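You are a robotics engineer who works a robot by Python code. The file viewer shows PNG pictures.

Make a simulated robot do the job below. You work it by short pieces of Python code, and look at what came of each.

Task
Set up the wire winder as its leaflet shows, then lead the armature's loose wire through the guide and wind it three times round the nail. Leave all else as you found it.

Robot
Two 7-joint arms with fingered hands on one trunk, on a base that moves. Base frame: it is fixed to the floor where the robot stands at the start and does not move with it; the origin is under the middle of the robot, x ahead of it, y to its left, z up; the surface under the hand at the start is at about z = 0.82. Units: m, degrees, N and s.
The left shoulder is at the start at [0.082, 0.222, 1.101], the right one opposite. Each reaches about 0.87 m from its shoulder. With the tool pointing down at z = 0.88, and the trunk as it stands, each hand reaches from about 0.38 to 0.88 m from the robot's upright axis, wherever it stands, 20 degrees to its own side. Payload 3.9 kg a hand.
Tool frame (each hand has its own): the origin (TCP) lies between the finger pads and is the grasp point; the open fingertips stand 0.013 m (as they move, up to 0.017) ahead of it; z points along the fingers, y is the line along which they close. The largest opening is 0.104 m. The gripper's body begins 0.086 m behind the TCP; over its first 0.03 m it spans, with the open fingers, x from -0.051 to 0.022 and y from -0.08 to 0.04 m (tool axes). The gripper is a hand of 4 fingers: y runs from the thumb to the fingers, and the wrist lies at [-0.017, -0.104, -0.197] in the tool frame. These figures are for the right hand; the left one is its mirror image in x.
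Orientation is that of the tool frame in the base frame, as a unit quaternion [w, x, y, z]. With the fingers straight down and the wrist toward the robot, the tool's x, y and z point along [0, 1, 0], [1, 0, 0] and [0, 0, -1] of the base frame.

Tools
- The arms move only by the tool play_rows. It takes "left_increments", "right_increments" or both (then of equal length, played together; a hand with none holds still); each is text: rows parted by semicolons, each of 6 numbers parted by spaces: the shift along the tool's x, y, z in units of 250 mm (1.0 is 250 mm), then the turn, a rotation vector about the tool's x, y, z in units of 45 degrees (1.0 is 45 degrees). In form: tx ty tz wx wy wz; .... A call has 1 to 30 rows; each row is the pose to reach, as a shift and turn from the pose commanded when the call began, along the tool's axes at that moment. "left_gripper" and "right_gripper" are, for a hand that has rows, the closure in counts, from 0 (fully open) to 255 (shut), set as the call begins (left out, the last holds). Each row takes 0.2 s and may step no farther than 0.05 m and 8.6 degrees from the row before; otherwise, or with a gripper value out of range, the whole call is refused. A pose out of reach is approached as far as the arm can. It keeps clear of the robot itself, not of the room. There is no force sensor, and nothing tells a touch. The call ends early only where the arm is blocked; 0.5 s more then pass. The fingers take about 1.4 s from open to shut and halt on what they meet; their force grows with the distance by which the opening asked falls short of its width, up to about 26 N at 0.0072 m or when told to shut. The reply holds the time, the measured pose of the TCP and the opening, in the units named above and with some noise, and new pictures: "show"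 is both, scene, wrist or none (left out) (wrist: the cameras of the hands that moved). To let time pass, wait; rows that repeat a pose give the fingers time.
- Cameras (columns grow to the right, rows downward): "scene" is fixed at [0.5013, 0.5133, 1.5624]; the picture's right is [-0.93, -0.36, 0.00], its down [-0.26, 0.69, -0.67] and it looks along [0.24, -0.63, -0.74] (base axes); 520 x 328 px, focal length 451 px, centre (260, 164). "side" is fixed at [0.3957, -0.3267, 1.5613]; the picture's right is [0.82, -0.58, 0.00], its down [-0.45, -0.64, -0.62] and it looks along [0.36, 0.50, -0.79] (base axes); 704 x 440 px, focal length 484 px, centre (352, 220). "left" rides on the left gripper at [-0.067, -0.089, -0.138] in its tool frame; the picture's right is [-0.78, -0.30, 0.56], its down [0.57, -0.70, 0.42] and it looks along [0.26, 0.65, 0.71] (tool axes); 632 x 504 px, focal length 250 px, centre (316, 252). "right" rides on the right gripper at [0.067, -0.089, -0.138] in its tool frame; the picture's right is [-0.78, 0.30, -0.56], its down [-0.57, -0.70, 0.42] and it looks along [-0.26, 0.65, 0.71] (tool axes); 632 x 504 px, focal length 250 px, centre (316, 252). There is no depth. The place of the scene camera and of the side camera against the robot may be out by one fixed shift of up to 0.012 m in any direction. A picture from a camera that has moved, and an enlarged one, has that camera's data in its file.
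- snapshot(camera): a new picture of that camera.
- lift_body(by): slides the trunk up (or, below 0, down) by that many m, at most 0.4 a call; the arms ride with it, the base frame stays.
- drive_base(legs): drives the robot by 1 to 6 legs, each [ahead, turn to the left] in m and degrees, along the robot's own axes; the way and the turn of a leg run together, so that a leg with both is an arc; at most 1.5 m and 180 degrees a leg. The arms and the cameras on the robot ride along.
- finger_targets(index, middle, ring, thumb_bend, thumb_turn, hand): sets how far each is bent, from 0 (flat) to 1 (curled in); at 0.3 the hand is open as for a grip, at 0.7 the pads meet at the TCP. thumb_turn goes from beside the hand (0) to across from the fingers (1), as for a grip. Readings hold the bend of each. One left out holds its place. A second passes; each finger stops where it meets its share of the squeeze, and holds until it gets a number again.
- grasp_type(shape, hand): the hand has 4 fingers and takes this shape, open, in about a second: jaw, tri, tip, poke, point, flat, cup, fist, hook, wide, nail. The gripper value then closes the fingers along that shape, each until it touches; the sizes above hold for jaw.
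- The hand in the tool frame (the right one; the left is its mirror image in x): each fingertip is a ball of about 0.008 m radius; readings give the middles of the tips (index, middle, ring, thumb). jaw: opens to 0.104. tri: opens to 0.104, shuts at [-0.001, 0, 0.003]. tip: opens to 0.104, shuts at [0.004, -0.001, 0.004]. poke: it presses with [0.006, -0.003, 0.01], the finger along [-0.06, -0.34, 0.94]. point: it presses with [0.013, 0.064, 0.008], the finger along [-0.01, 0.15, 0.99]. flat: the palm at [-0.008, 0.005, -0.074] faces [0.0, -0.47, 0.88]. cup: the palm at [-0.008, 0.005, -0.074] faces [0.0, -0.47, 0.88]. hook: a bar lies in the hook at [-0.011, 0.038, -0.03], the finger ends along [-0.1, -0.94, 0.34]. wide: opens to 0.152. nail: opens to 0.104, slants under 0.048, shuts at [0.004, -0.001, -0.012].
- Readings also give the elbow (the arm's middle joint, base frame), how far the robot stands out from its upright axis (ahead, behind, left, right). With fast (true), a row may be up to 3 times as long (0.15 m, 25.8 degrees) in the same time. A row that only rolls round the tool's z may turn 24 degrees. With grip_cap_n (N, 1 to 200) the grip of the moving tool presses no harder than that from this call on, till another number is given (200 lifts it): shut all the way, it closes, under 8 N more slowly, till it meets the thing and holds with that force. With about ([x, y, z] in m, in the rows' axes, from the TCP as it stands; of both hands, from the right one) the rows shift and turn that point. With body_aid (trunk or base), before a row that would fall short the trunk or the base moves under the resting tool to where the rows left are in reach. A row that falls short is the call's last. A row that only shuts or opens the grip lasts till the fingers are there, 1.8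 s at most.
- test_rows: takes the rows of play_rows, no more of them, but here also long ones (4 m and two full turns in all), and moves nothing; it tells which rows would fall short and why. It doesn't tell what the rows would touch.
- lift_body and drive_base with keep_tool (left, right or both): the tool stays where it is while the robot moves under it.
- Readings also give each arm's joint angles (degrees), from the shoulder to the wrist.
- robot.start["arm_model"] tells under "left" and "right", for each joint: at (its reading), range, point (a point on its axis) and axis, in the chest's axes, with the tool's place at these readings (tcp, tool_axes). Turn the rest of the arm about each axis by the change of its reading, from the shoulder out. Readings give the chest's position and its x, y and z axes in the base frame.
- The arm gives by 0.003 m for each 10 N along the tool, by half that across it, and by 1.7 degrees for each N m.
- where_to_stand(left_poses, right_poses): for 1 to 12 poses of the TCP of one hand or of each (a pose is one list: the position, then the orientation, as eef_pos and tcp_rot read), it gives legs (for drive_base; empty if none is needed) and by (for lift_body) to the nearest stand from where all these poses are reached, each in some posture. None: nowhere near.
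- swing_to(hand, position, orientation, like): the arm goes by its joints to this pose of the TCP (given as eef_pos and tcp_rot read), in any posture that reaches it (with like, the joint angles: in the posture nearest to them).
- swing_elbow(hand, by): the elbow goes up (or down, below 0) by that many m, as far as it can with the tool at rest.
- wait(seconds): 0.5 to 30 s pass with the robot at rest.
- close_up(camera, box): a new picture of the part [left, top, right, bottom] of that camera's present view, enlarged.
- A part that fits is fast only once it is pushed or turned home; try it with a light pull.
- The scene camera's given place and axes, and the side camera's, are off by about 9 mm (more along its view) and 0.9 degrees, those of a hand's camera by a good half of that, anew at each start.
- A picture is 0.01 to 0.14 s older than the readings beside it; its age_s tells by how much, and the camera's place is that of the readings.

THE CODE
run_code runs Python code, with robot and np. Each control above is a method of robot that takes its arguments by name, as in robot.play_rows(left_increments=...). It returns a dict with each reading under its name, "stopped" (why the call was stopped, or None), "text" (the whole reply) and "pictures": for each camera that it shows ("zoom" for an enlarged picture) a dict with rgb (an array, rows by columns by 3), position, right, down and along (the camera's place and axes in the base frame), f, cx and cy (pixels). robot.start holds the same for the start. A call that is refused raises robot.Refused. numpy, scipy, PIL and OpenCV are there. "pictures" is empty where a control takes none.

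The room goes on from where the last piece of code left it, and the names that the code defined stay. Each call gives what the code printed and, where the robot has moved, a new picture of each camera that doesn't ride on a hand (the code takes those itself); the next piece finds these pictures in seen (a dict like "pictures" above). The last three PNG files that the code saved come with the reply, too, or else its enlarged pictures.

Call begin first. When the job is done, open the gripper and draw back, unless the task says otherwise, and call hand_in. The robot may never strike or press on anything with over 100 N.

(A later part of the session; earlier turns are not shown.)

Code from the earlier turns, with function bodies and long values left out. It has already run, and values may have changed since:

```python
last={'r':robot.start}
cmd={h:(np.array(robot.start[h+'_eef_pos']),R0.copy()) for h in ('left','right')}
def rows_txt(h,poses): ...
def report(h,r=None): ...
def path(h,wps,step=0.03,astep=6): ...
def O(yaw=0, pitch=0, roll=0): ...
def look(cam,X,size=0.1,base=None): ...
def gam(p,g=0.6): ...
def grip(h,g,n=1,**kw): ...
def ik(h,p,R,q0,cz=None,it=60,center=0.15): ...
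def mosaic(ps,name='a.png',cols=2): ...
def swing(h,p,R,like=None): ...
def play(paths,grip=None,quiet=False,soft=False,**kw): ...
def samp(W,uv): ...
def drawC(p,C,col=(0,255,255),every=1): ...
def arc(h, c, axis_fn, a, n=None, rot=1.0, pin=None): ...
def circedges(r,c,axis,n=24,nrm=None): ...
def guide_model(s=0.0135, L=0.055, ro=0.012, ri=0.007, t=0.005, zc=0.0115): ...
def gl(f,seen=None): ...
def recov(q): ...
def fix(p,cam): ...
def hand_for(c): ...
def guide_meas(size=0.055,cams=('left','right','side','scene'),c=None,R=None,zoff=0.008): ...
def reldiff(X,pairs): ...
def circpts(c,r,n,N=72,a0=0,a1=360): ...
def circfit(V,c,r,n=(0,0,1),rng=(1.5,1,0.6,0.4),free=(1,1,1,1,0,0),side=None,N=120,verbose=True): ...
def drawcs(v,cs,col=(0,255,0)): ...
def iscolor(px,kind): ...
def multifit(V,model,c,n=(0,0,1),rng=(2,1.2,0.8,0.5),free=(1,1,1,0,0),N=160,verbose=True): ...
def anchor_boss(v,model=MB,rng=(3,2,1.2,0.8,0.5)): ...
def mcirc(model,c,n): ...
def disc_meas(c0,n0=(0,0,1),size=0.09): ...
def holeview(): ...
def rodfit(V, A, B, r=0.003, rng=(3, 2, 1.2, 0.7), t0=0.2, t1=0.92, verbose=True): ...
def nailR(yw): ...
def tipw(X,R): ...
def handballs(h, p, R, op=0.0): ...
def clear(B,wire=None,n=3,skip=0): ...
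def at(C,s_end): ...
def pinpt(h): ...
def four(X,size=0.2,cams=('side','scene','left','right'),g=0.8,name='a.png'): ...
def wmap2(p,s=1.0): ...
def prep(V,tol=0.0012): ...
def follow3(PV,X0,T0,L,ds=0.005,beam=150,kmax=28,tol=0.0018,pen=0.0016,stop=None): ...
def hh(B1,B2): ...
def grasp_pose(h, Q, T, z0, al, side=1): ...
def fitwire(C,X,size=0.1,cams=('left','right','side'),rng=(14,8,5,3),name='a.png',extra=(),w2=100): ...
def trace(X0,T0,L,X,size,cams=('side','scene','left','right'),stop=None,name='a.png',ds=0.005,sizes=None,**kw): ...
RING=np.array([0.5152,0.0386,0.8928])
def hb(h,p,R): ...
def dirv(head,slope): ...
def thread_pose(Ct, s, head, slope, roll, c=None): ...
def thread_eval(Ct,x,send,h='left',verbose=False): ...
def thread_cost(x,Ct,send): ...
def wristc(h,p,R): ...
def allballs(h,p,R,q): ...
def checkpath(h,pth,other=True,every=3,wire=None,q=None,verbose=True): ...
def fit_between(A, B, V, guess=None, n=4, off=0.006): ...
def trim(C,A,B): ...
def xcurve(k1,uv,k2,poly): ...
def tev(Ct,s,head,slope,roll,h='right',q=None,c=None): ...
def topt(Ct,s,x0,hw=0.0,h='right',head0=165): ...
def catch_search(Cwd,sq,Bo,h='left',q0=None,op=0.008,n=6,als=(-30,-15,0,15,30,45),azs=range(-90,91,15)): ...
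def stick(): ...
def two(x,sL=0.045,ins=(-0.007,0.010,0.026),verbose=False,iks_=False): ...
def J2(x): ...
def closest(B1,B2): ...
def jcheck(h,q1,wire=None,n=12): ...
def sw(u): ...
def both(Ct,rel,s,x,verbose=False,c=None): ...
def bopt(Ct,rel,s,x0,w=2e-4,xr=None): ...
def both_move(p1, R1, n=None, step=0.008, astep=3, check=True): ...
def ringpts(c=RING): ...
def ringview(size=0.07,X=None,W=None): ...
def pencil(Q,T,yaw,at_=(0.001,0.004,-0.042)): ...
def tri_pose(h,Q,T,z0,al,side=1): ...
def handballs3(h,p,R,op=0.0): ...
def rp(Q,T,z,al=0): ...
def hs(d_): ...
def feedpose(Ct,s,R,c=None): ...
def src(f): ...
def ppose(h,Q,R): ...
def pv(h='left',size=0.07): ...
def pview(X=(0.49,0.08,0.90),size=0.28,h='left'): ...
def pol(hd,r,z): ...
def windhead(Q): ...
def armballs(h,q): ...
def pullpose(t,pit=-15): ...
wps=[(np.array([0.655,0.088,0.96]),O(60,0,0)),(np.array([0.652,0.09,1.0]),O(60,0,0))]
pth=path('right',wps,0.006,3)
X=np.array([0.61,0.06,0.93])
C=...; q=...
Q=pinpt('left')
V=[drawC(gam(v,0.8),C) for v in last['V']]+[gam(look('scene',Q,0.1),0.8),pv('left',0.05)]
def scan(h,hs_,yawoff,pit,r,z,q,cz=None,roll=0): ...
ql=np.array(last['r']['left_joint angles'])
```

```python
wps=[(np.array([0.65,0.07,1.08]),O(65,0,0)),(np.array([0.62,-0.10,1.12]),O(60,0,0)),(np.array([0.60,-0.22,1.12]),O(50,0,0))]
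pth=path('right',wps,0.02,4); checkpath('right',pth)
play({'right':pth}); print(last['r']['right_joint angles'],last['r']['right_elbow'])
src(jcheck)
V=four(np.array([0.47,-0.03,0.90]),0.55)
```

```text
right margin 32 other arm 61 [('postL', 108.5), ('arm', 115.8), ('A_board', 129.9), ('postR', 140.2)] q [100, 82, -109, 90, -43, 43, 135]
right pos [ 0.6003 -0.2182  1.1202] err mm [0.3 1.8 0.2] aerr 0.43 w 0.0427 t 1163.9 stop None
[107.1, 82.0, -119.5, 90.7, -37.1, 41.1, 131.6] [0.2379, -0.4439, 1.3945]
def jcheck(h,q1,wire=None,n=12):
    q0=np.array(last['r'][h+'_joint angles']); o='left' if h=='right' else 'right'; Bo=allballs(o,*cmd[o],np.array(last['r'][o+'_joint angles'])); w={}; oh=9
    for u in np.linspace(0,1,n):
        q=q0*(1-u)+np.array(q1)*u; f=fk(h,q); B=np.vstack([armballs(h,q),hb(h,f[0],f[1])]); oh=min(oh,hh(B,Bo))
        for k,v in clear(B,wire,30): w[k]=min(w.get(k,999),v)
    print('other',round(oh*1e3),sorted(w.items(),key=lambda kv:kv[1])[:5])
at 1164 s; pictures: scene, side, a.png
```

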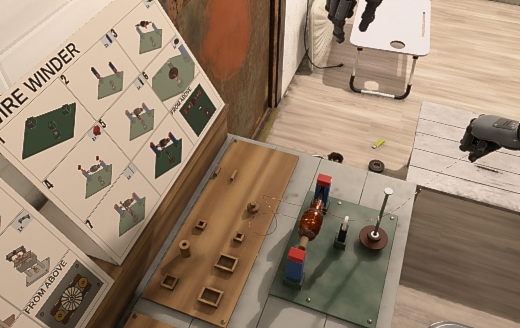

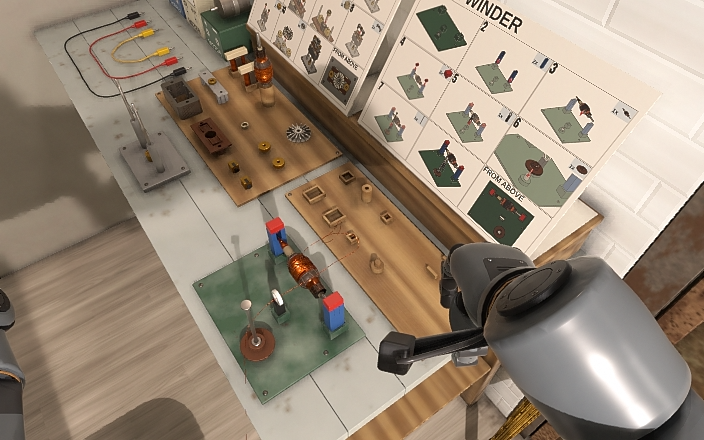

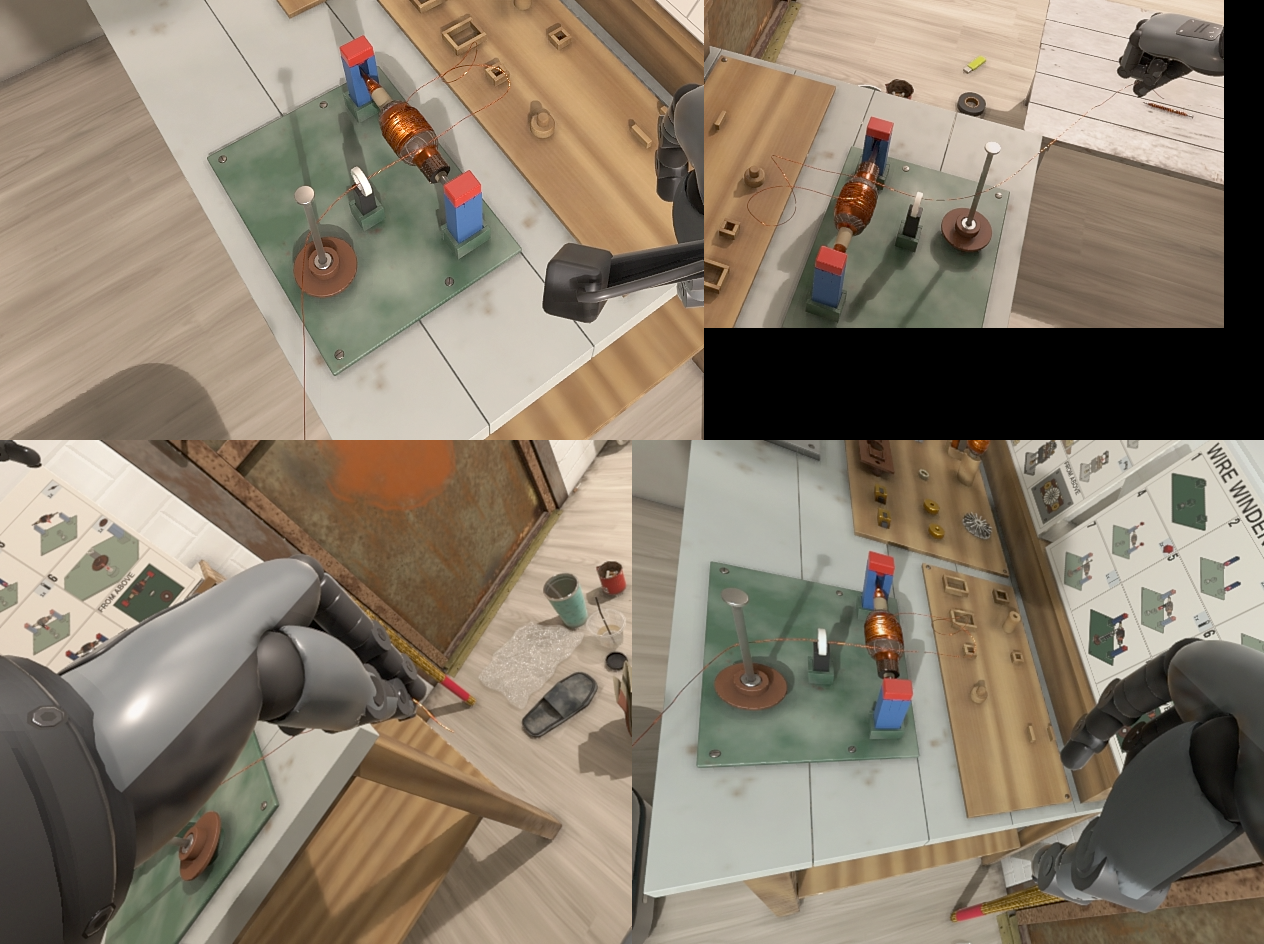

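```python
grip('left',130)
p,R=cmd['left']
wps=[(p+[0.0,0.0,0.06],R),(np.array([0.33,-0.08,1.0]),O(-50,5,0)),(np.array([0.36,0.10,1.07]),O(-60,10,0)),(np.array([0.40,0.27,1.12]),O(-60,10,0))]
pth=path('left',wps,0.015,4); checkpath('left',pth)
play({'left':pth[:5]})
V=four(np.array([0.42,-0.06,0.88]),0.5)
```

```text
left margin -1 other arm 90 [('trunk', 6.8), ('head', 105.6), ('nail', 114.1), ('table', 129.7)] q [-7, 50, 30, 140, 97, -89, -23]
left pos [ 0.3097 -0.213   0.957 ] err mm [ 0.3 -1.1  0.5] aerr 0.40 w 0.0503 t 1168.2 stop None
at 1168 s; pictures: scene, side, a.png
```

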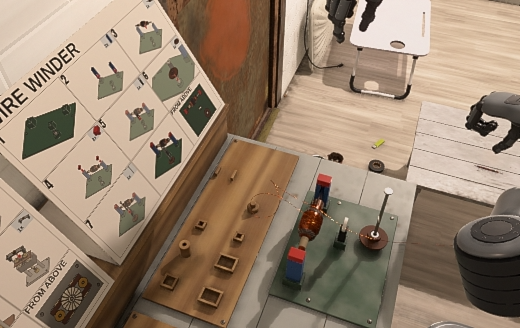

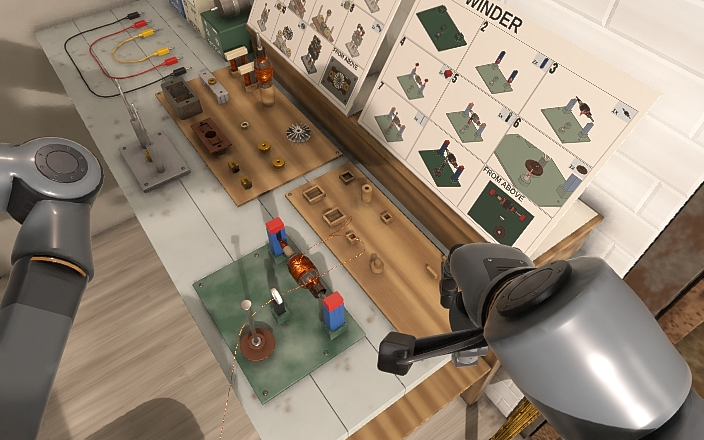

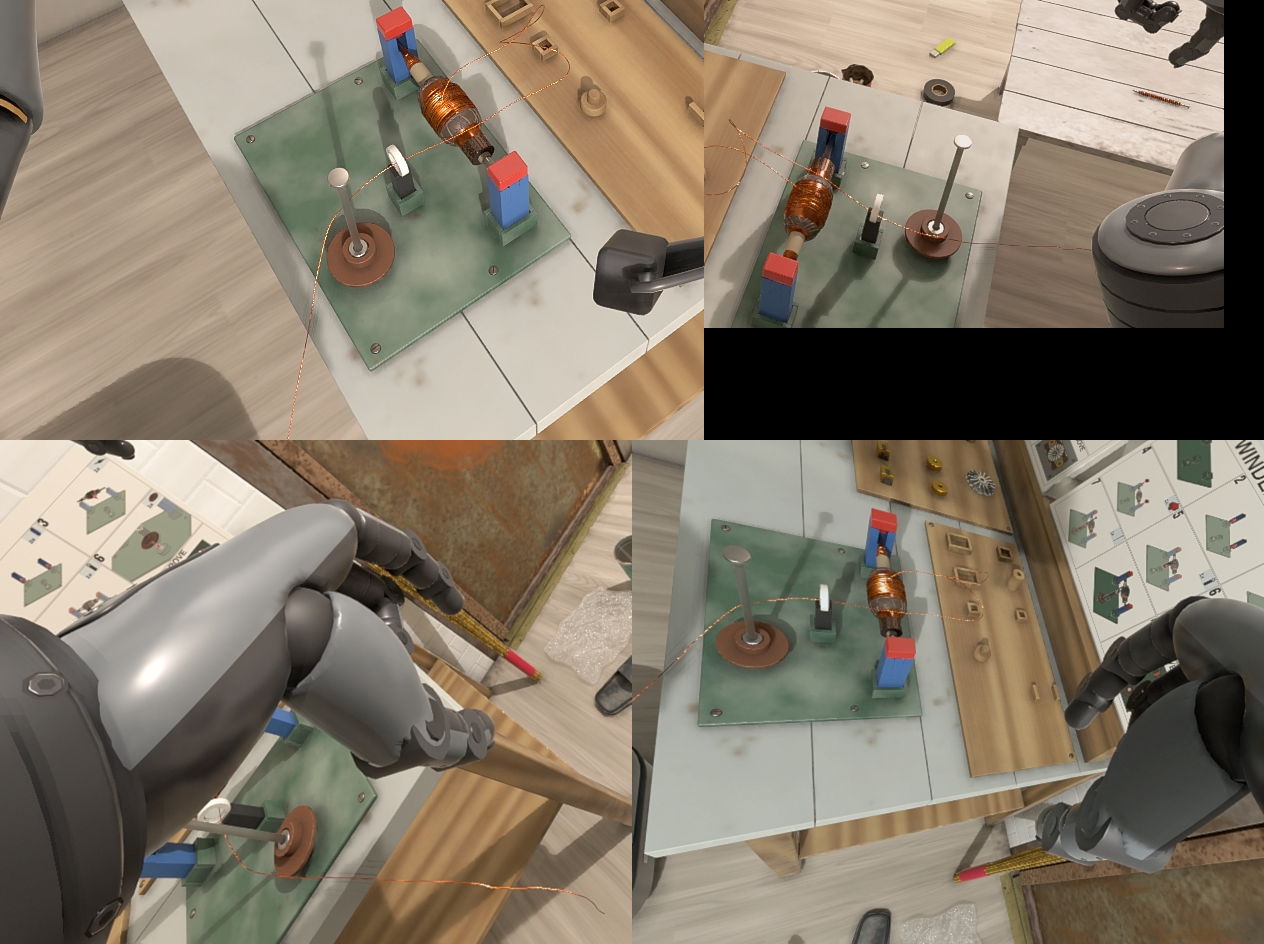

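```python
wps=[(np.array([0.36,-0.14,1.02]),O(-45,5,0)),(np.array([0.42,0.0,1.10]),O(-55,5,0)),(np.array([0.47,0.15,1.13]),O(-70,0,0)),(np.array([0.47,0.30,1.14]),O(-85,-5,0))]
pth=path('left',wps,0.018,4); _,mg,oh,_=checkpath('left',pth)
print(robot.test_rows(left_increments=rows_txt('left',wps))['text'][:120])
```

```text
left margin -1 other arm 104 [('trunk', 17.8), ('head', 108.0), ('nail', 116.9), ('table', 160.8)] q [58, 101, -47, 114, 132, -74, -57]
every row is in reach
left fingertips at the last pose, as now bent (base frame): [[0.463, 0.268, 1.133], [0.481, 0.3, 1
at 1168 s; pictures: scene, side
```

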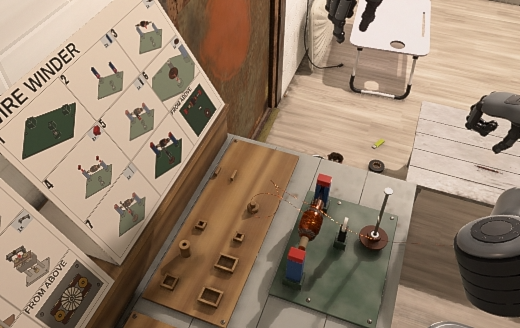

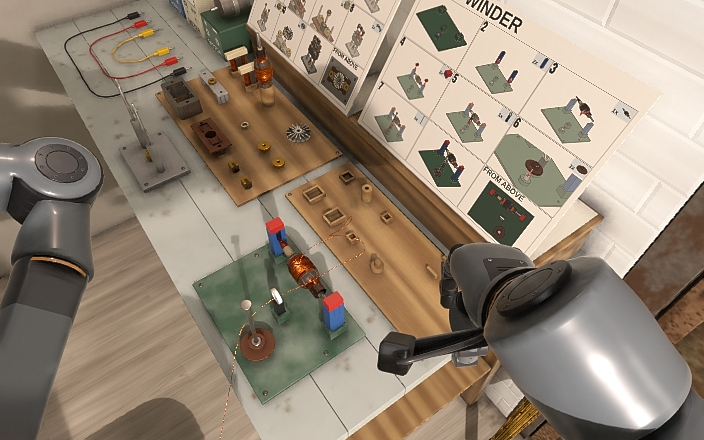

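```python
wps=[(np.array([0.36,-0.14,1.0]),O(-45,5,0)),(np.array([0.41,-0.02,1.05]),O(-60,5,0)),(np.array([0.42,0.10,1.05]),O(-75,10,0)),(np.array([0.39,0.20,1.05]),O(-80,15,0)),(np.array([0.33,0.29,1.04]),O(-80,20,0))]
pth=path('left',wps,0.018,4); _,mg,oh,_=checkpath('left',pth)
t=robot.test_rows(left_increments=rows_txt('left',wps))['text']; print(t[:120])
assert t.startswith('every')
play({'left':pth}); print(last['r']['left_joint angles'])
V=four(np.array([0.46,0.0,0.88]),0.5)
```

```text
left margin -1 other arm 107 [('trunk', 17.8), ('head', 70.7), ('nail', 77.9), ('A_rods', 128.9)] q [74, 126, -95, 130, 164, -55, -99]
every row is in reach
left fingertips at the last pose, as now bent (base frame): [[0.326, 0.257, 1.047], [0.338, 0.31, 
left pos [0.3302 0.2908 1.0384] err mm [ 0.2  0.8 -1.6] aerr 0.21 w 0.0503 t 1176.1 stop None
[69.5, 124.9, -90.9, 130.1, 165.1, -54.9, -100.3]
at 1176 s; pictures: scene, side, a.png
```

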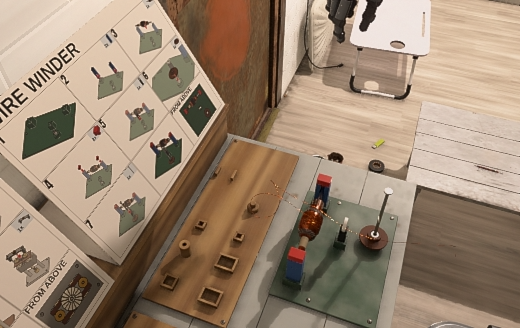

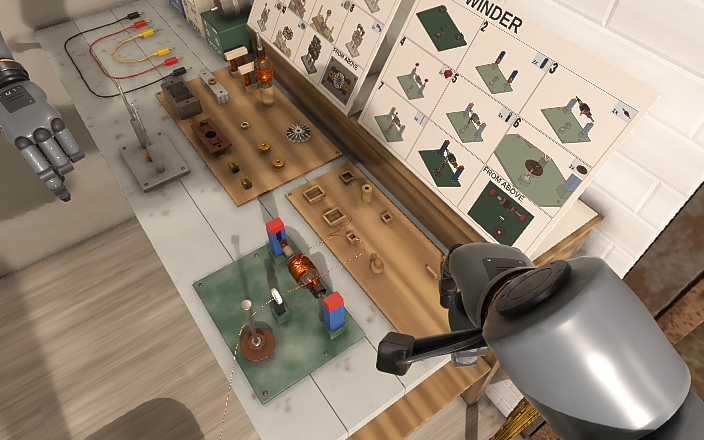

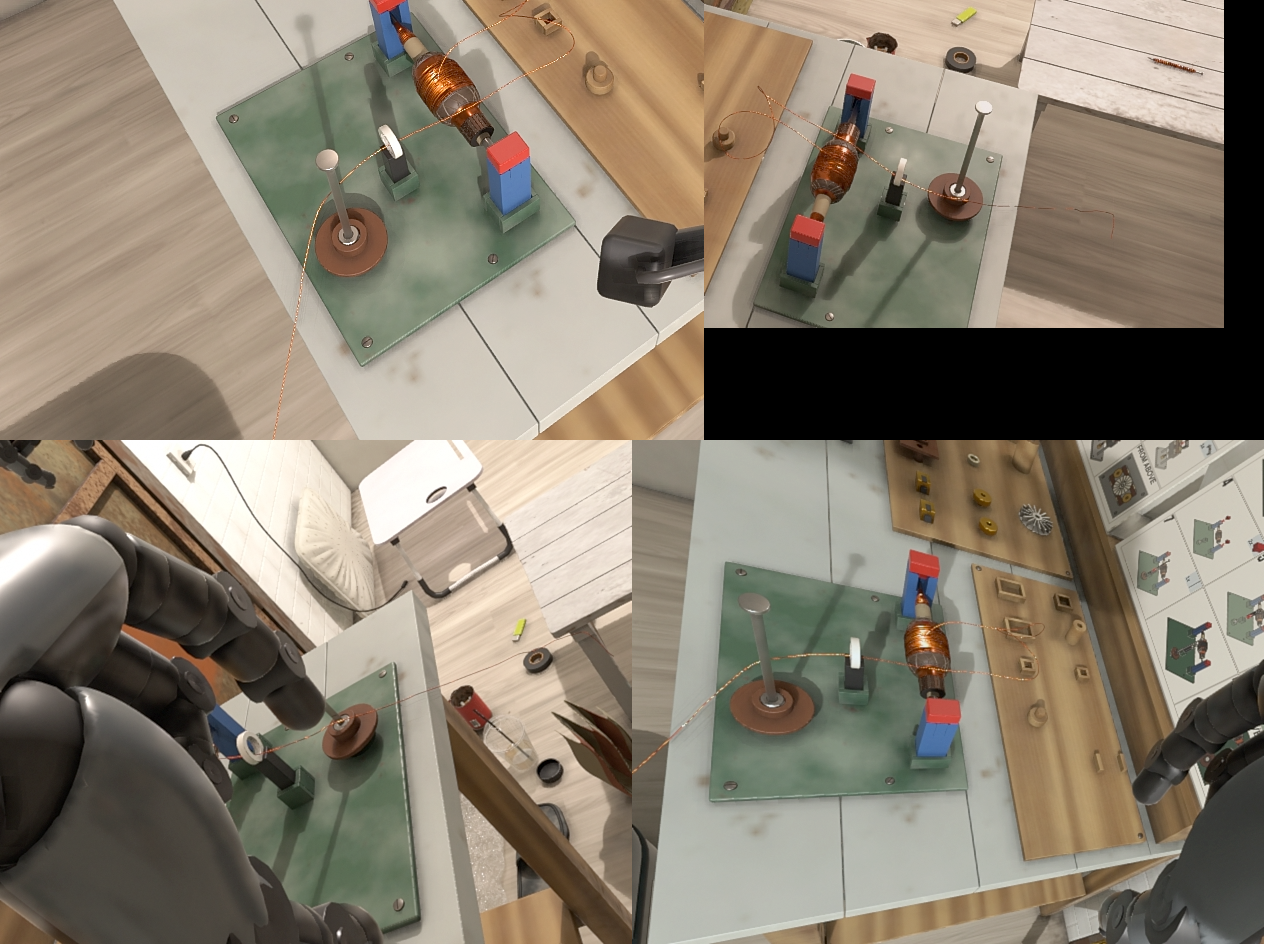

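```python
play({'left':path('left',[(np.array([0.34,0.28,1.03]),O(-55,25,0))],0.015,4)},grip={'left':230}); print(last['r']['left_joint angles'])
Ct,q=trace(RING+[0,0,-0.004],[-0.9,-0.1,-0.3],0.40,np.array([0.41,-0.04,0.84]),0.42)
print(len(Ct)); print(np.c_[Ct[1::4],q[::4]].round(3))
```

```text
left pos [0.3401 0.2793 1.0293] err mm [ 0.1 -0.7 -0.7] aerr 0.47 w 0.0106 t 1177.8 stop None
[83.3, 136.0, -110.7, 139.7, 165.0, -34.9, -94.3]
81
[[ 0.511  0.04   0.887  1.726]
 [ 0.493  0.042  0.88   3.216]
 [ 0.473  0.04   0.876  3.186]
 [ 0.455  0.035  0.871  2.686]
 [ 0.439  0.027  0.861  3.04 ]
 [ 0.426  0.017  0.85   3.264]
 [ 0.414  0.006  0.839  3.223]
 [ 0.403 -0.006  0.827  3.169]
 [ 0.39  -0.017  0.816  3.119]
 [ 0.379 -0.028  0.804  3.157]
 [ 0.367 -0.04   0.793  2.781]
 [ 0.355 -0.052  0.782  2.875]
 [ 0.343 -0.062  0.771  1.883]
 [ 0.329 -0.074  0.762  2.174]
 [ 0.317 -0.084  0.75   1.958]
 [ 0.304 -0.096  0.74   2.187]
 [ 0.294 -0.107  0.728  2.184]
 [ 0.285 -0.119  0.714  2.062]
 [ 0.279 -0.131  0.699  1.976]
 [ 0.28  -0.142  0.682  2.118]]
at 1178 s; pictures: scene, side, a.png
```

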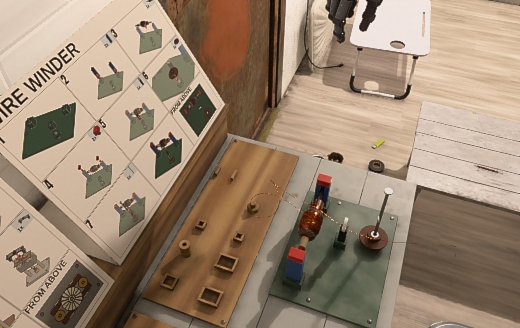

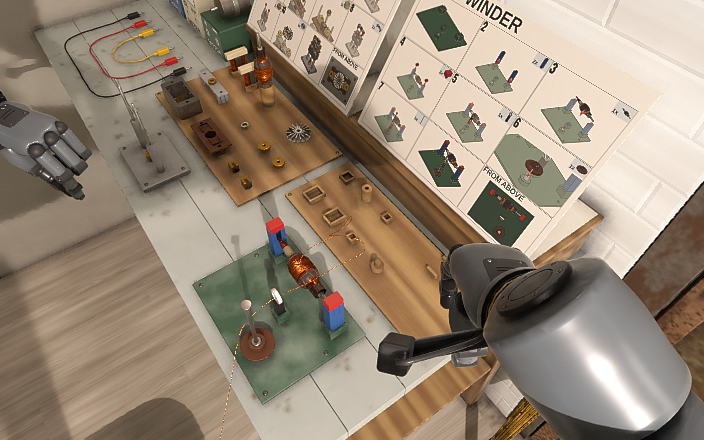

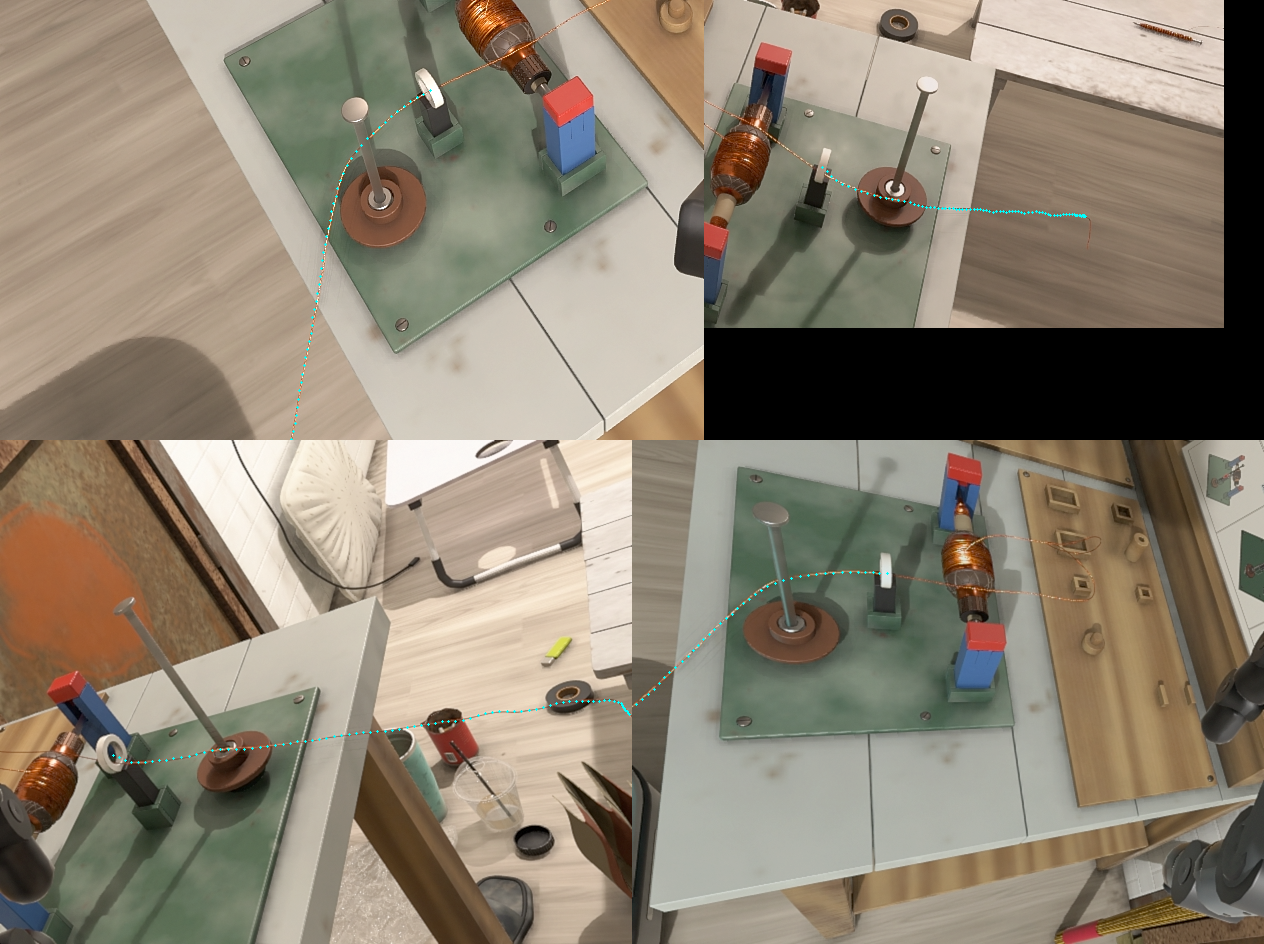

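```python
Rg=O(-45,-12,0); Pg=np.array([0.42,-0.25,1.06])
q1,e,m=ik('right',Pg,Rg,np.array([60,60,-50,110,55,-70,30.])); print(q1.round(),e,m); jcheck('right',q1,Ct)
Qw=np.array([0.333,-0.071,0.765])
wps=[(np.array([0.345,-0.12,0.98]),Rg),(Qw+[0,0,0.08],Rg),(Qw+[0,0,-0.016],Rg)]
save=cmd['right']; cmd['right']=(Pg,Rg)
pth=path('right',wps,0.015,4); cmd['right']=save
checkpath('right',pth,q=q1)
B=handballs('right',*pth[-1],op=0.022); print(clear(B,Ct,4))
```

```text
[ 30.  89. -33. 144.  64. -96. 112.] 0.04020347762238314 0.0
other 431 [('trunk', 79.4), ('board', 156.7), ('postR', 244.4), ('table', 248.7), ('head', 264.0)]
right margin -1 other arm 199 [('table', 18.6), ('plate', 43.7), ('A_head', 76.1), ('disc', 81.2)] q [32, 39, -93, 115, 14, -93, 141]
[('table', 13.7), ('wire', 13.8), ('plate', 43.2), ('disc', 81.2)]
at 1178 s; pictures: none, as the robot has not moved
```

```python
Rs0=O(10,-12,0); Pg=np.array([0.56,-0.20,1.05])
q1,e,m=ik('right',Pg,Rs0,np.array([60,60,-50,110,55,-70,30.])); print(q1.round(),e,m); jcheck('right',q1,Ct)
wps=[(np.array([0.45,-0.15,0.96]),O(-20,-12,0)),(np.array([0.36,-0.10,0.90]),Rg),(Qw+[0,0,0.08],Rg),(Qw+[0,0,-0.016],Rg)]
save=cmd['right']; cmd['right']=(Pg,Rs0)
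pth=path('right',wps,0.015,4); cmd['right']=save
checkpath('right',pth,q=q1)
q=q1
for p,R in wps: q,e,m=ik('right',p,R,q); print(q.round(),round(m),round(e,4))
```

```text
[ 51.  72. -50. 120.  65. -74.  49.] 3.048420174252428e-16 24.213861302997373
other 422 [('trunk', 78.6), ('board', 116.5), ('postR', 188.9), ('head', 217.6), ('table', 218.4)]
right margin 5 other arm 200 [('table', 18.6), ('plate', 43.7), ('A_head', 76.2), ('disc', 81.2)] q [31, 39, -92, 115, 13, -93, 140]
[ 44.  68. -66. 137.  40. -88. 100.] 7 0.0
[  49.   55.  -87.  140.   34. -103.  143.] 4 0.0
[  42.   45.  -92.  132.   24. -103.  145.] 12 0.0
[ 26.  38. -88. 114.   9. -95. 136.] 20 0.0
at 1178 s; pictures: none, as the robot has not moved
```

```python
swing('right',Pg,Rs0,like=q1)
wps=[(np.array([0.47,-0.14,0.94]),O(-20,-12,0)),(np.array([0.37,-0.10,0.87]),Rg),(Qw+[0,0,0.06],Rg)]
pth=path('right',wps,0.015,4); _,mg,oh,o=checkpath('right',pth,wire=Ct)
assert mg>3 and o[0][1]>8
play({'right':pth},grip={'right':150}); print(last['r']['right_joint angles'])
V=[drawC(gam(look(k,Qw+[0.03,0.03,0.04],0.3),0.8),Ct,every=3) for k in ('side','scene','left','right')]; mosaic(V,'a.png',2)
```

```text
right pos [ 0.5595 -0.1997  1.0504] err mm [-0.5  0.3  0.4] aerr 0.31 w 0.0427 t 1180.8 stop None
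[50.3, 72.9, -50.0, 120.4, 65.2, -74.2, 49.5]
right margin 10 other arm 200 [('wire', 34.2), ('table', 35.7), ('plate', 50.5), ('head', 66.6)] q [33, 43, -87, 128, 17, -104, 139]
right pos [ 0.3329 -0.0703  0.8246] err mm [-0.1  0.7 -0.4] aerr 0.23 w 0.0427 t 1186.4 stop None
[25.9, 41.1, -81.9, 126.9, 12.1, -105.4, 133.6]
at 1186 s; pictures: scene, side, a.png
```

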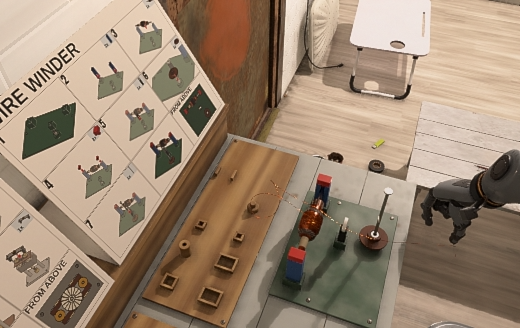

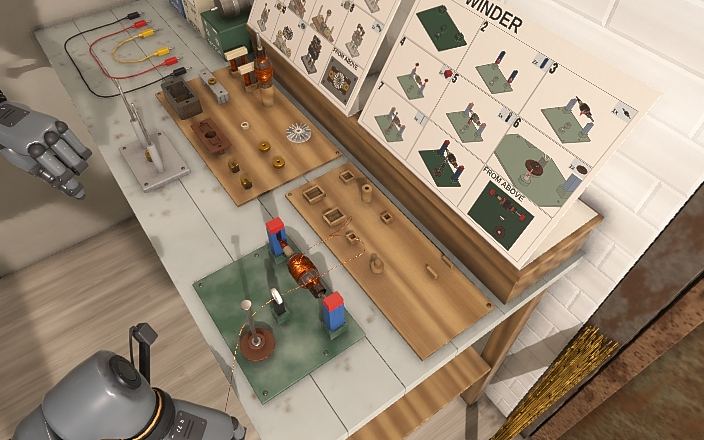

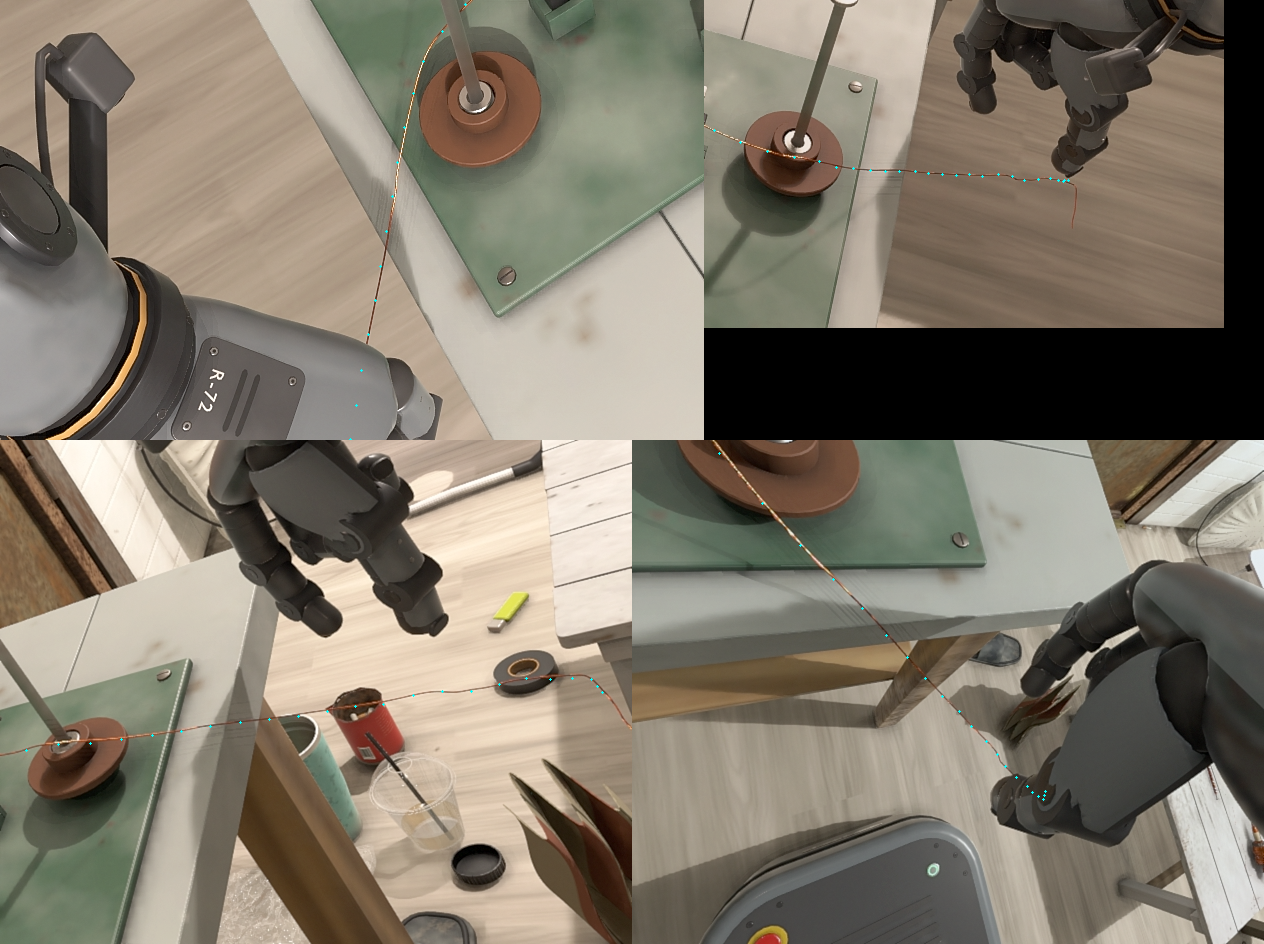

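```python
pth=path('right',[(Qw+[-0.004,-0.003,-0.018],Rg)],0.008); checkpath('right',pth); print(clear(handballs('right',*pth[-1],op=0.022),Ct,3))
play({'right':pth})
a0=pv('right',0.12)
grip('right',255,grip_cap_n=5)
pth=path('right',[(Qw+[0,0,0.03],Rg)],0.008); play({'right':pth})
X=cmd['right'][0]
V=[a0,pv('right',0.12),gam(look('left',X,0.2),0.8),gam(look('scene',X,0.2),0.8)]; mosaic(V,'a.png',2)
```

```text
right margin 11 other arm 201 [('table', 22.6), ('plate', 48.0), ('A_head', 79.6), ('trunk', 81.0)] q [22, 38, -85, 114, 6, -95, 133]
[('wire', 14.5), ('table', 17.7), ('plate', 48.2)]
right pos [ 0.3284 -0.0733  0.7462] err mm [-0.6  0.7 -0.8] aerr 0.26 w 0.0427 t 1188.8 stop None
right pos [ 0.3343 -0.0712  0.7955] err mm [ 1.3 -0.2  0.5] aerr 0.23 w 0.0001 t 1192.6 stop None
at 1193 s; pictures: scene, side, a.png
```

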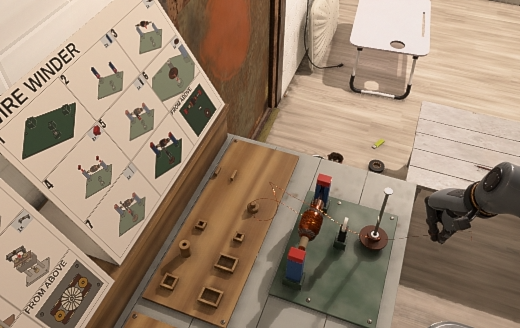

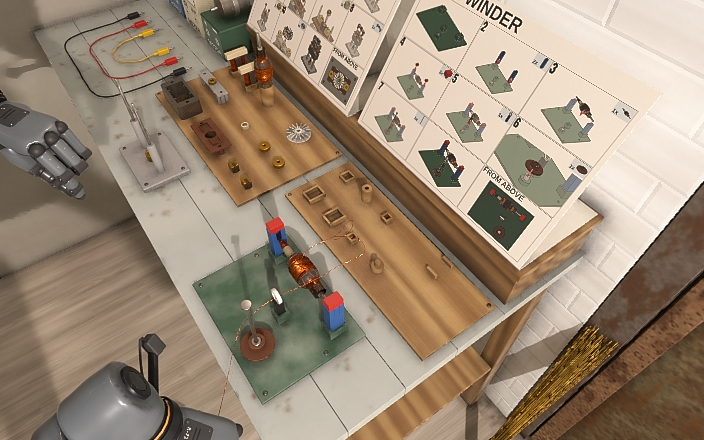

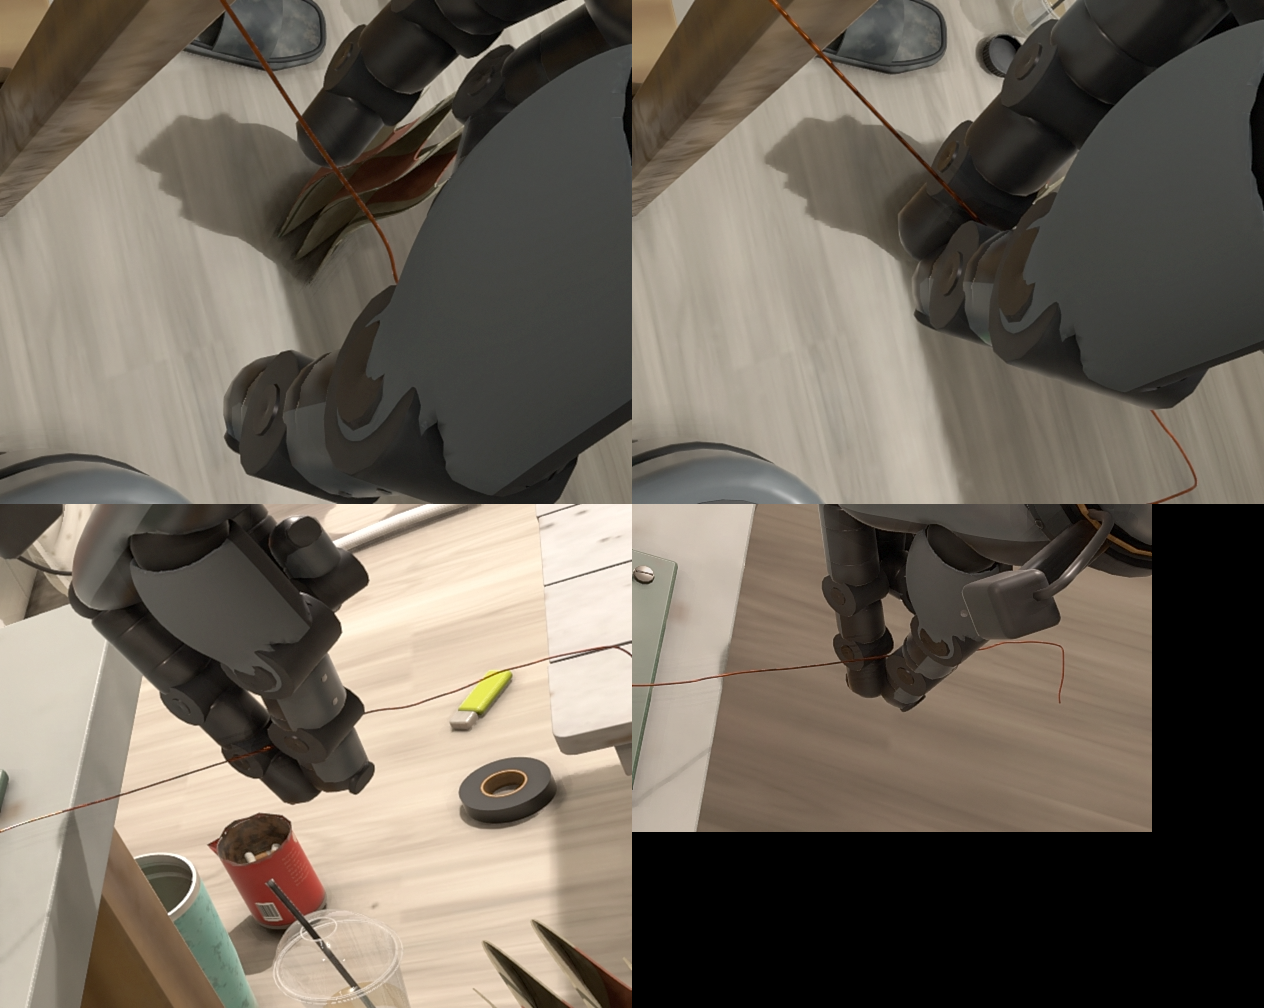

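```python
def wpose(hd,r,z,off=90,pit=-22,roll=0,h='right'): return (pol(hd,r,z),O(hd+off,pit,roll))
def prof(hd,tab): 
    tab=np.array(tab,float); return [np.interp(hd,tab[:,0],tab[:,k]) for k in range(1,tab.shape[1])]
# heading, r, z, yaw offset, pitch
T1=[(213,0.15,0.80,102,-12),(225,0.16,0.87,102,-14),(245,0.17,0.90,100,-18),(290,0.17,0.925,95,-22),(330,0.16,0.95,90,-22),(400,0.14,0.95,90,-22),(450,0.13,0.945,85,-22),(500,0.12,0.93,75,-22),(550,0.11,0.92,65,-22)]
for cz in (1.267,1.34):
    q=np.array(last['r']['right_joint angles']); out=[]
    for hd in range(215,551,15):
        q,e,m=ik('right',*wpose(hd,*prof(hd,T1)),q,cz=cz,it=30); out.append('%d:%d'%(hd,m if e<0.003 else -99))
    print(cz,' '.join(out),q.round())
pth=path('right',[wpose(hd,*prof(hd,T1)) for hd in range(215,551,5)],0.01,4); checkpath('right',pth)
```

```text
1.267 215:13 230:5 245:4 260:10 275:19 290:29 305:39 320:48 335:47 350:46 365:44 380:40 395:35 410:33 425:32 440:33 455:35 470:37 485:40 500:33 515:26 530:19 545:14 [  96.   35. -105.  129.   89.  -72. -142.]
1.34 215:22 230:17 245:15 260:20 275:27 290:37 305:46 320:55 335:54 350:48 365:40 380:33 395:28 410:26 425:26 440:28 455:30 470:33 485:36 500:39 515:33 530:26 545:22 [  85.   30. -110.  122.   78.  -70. -141.]
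right margin 5 other arm 54 [('postR', 18.3), ('table', 24.4), ('postL', 26.7), ('arm', 28.2)] q [94, 37, -105, 131, 86, -73, -146]
at 1193 s; pictures: none, as the robot has not moved
```

```python
r=robot.lift_body(by=0.07,keep_tool='right'); last['r']=r; print(r['stopped'],r['chest position'])
cmd['left']=(cmd['left'][0]+[0,0,0.07],cmd['left'][1]); report('left'); report('right')
def wind(tab,h0,h1,step=0.008,chk=True,h='right'):
    hs_=np.linspace(h0,h1,max(2,int(abs(h1-h0)/5)+1))
    pth=path(h,[wpose(hd,*prof(hd,tab)) for hd in hs_],step,4)
    _,mg,oh,o=checkpath(h,pth)
    if chk: assert mg>2 and oh>0.01 and o[0][1]>6
    play({h:pth}); print(last['r'][h+'_joint angles'])
def nview(size=0.3,X=None,cams=('side','scene','left','right')):
    return four(np.array([0.465,0.0115,0.905]) if X is None else np.array(X),size,cams)
wind(T1,215,275)
V=nview(0.36,(0.47,-0.04,0.9))
```

```text
None [0.0006, -0.0001, 1.3382]
left pos [0.3403 0.2802 1.0989] err mm [ 0.3  0.2 -1.1] aerr 0.42 w 0.0108 t 1194.1 stop None
right pos [ 0.3331 -0.0718  0.7946] err mm [ 0.1 -0.8 -0.4] aerr 0.09 w 0.0001 t 1194.1 stop None
right margin 15 other arm 219 [('table', 23.9), ('plate', 46.5), ('A_head', 80.6), ('trunk', 85.5)] q [43, 62, -75, 116, 45, -63, 61]
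right pos [ 0.4756 -0.1589  0.9165] err mm [ 1.8 -1.  -0.2] aerr 0.24 w 0.0001 t 1202.4 stop None
[47.4, 64.2, -79.9, 117.1, 45.1, -59.4, 64.0]
at 1202 s; pictures: scene, side, a.png
```

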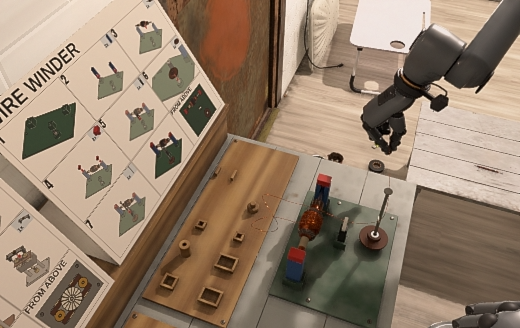

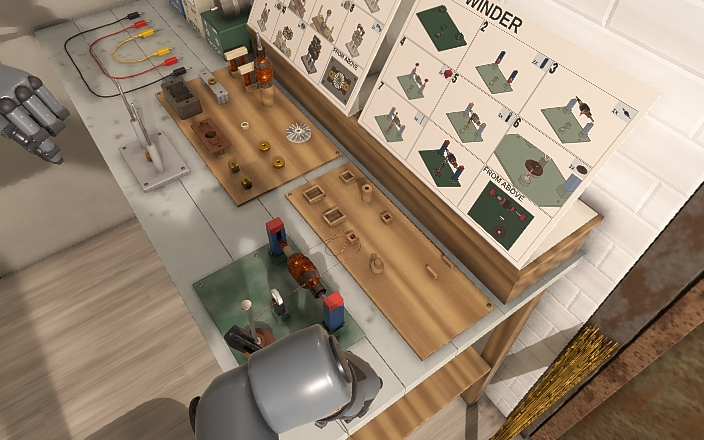

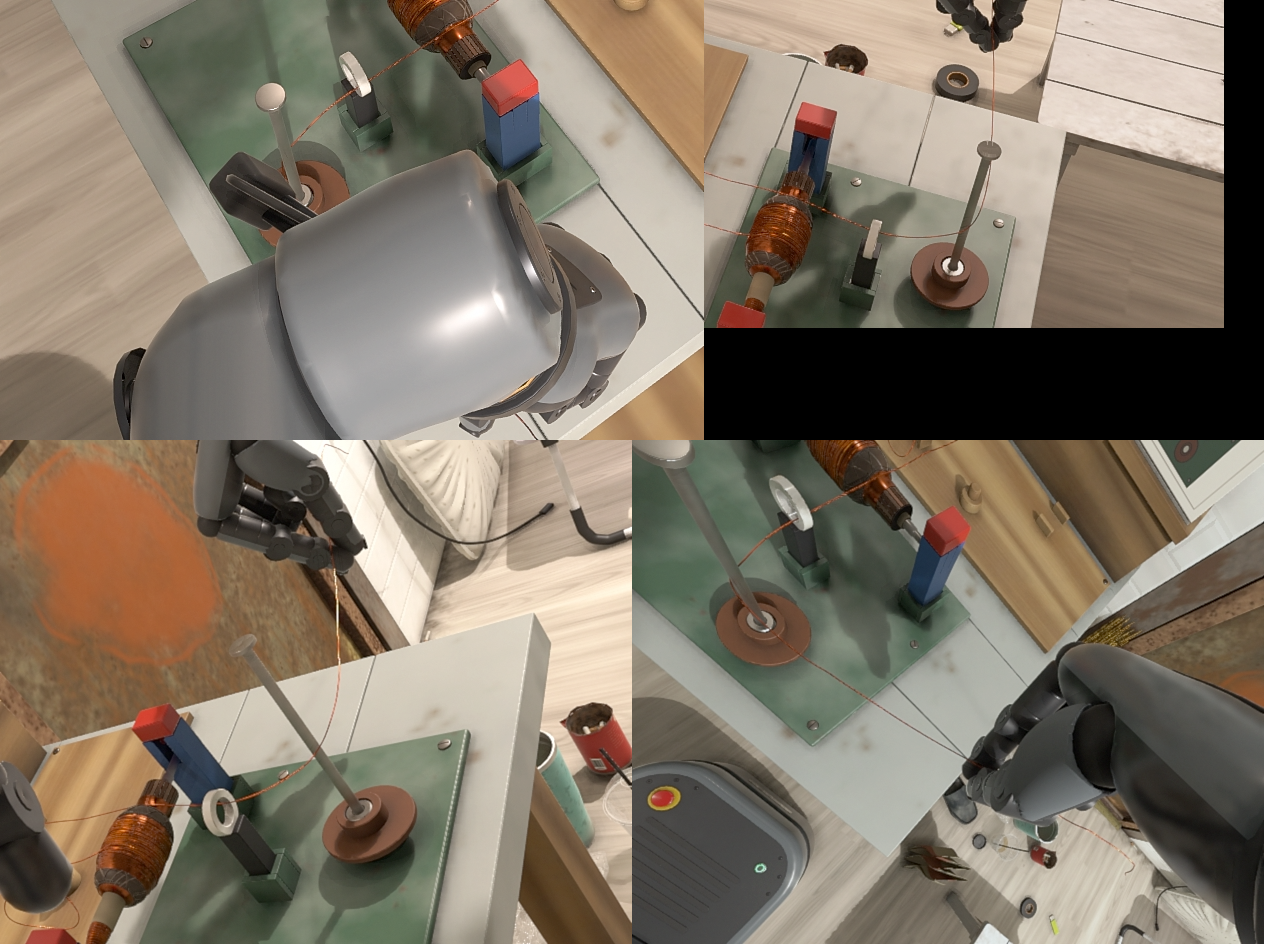

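```python
wind(T1,275,350)
V=nview(0.34,(0.53,0.0,0.91))
```

```text
right margin 27 other arm 303 [('postR', 19.2), ('arm', 43.4), ('table', 83.3), ('ring', 90.9)] q [71, 26, -79, 68, 86, -62, -27]
right pos [ 0.6095 -0.0164  0.9511] err mm [-1.4 -1.1  1.1] aerr 0.33 w 0.0001 t 1209.6 stop None
[69.6, 27.2, -77.5, 69.0, 85.0, -62.9, -26.6]
at 1211 s; pictures: scene, side, a.png
```

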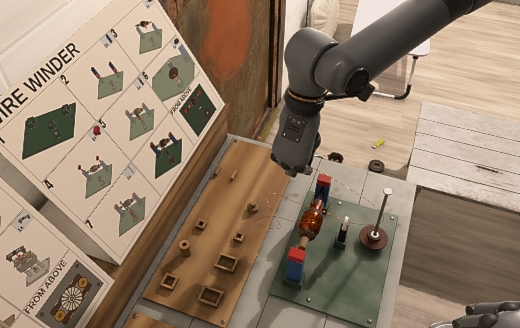

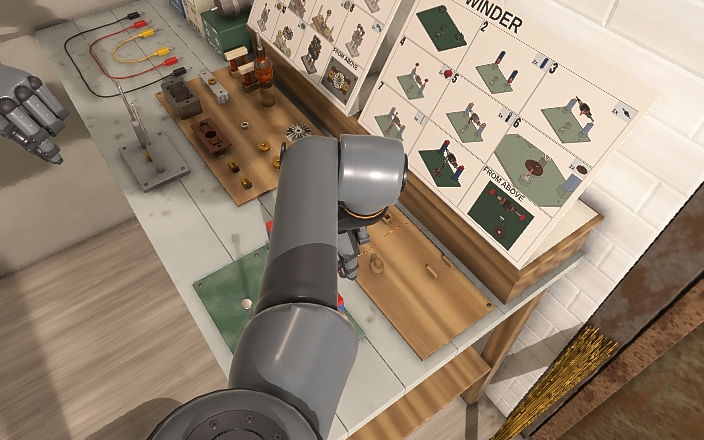

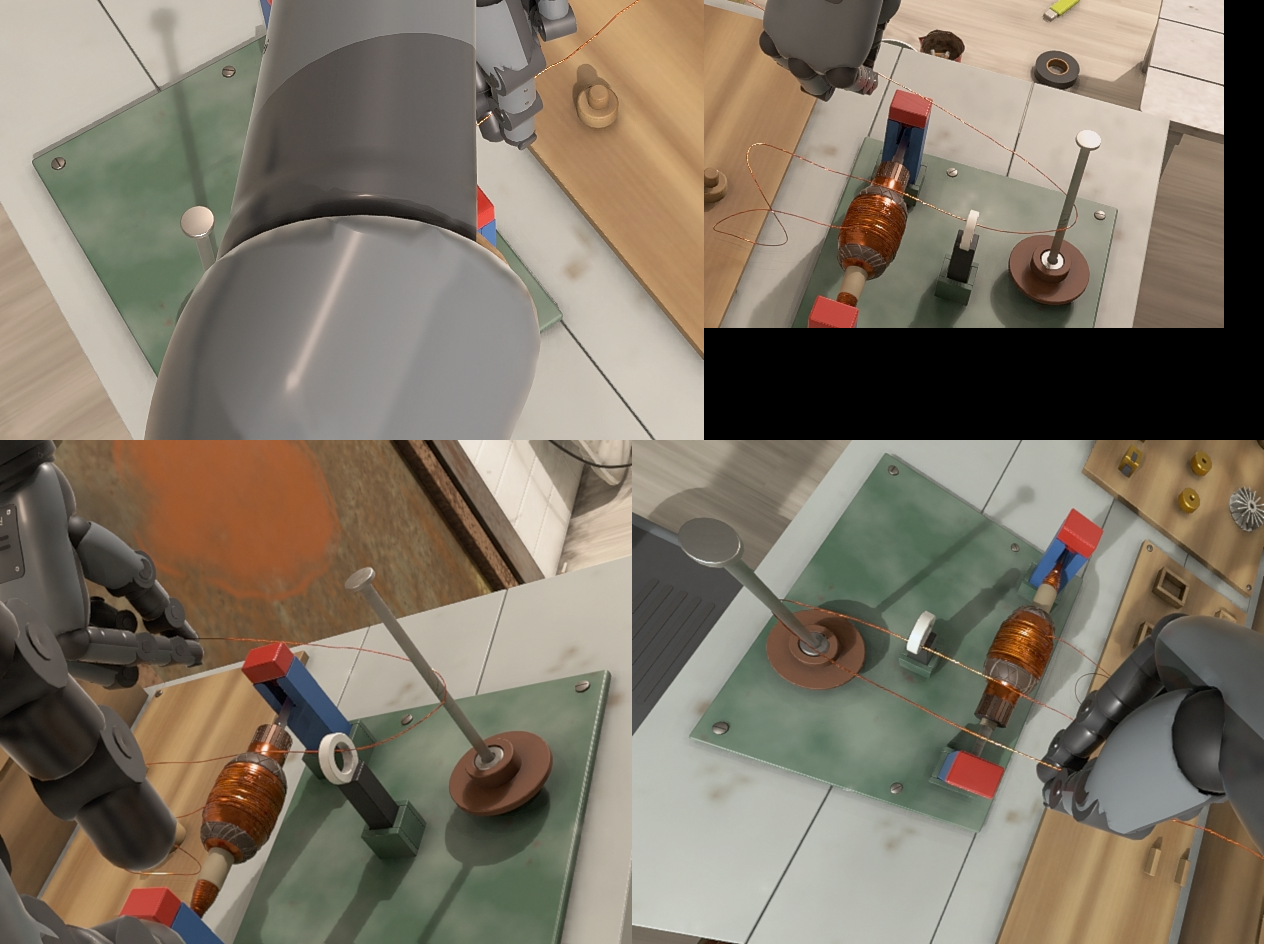

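```python
wind(T1,350,440)
V=nview(0.34,(0.50,0.07,0.91))
```

```text
right margin 27 other arm 85 [('postR', 22.7), ('postL', 27.4), ('arm', 28.1), ('ring', 64.9)] q [78, 5, -85, 69, 95, -75, -91]
right pos [0.4825 0.1413 0.9467] err mm [ 0.6 -0.2  0.7] aerr 0.37 w 0.0001 t 1220.8 stop None
[74.4, 6.2, -81.4, 70.1, 89.9, -77.9, -89.4]
at 1222 s; pictures: scene, side, a.png
```

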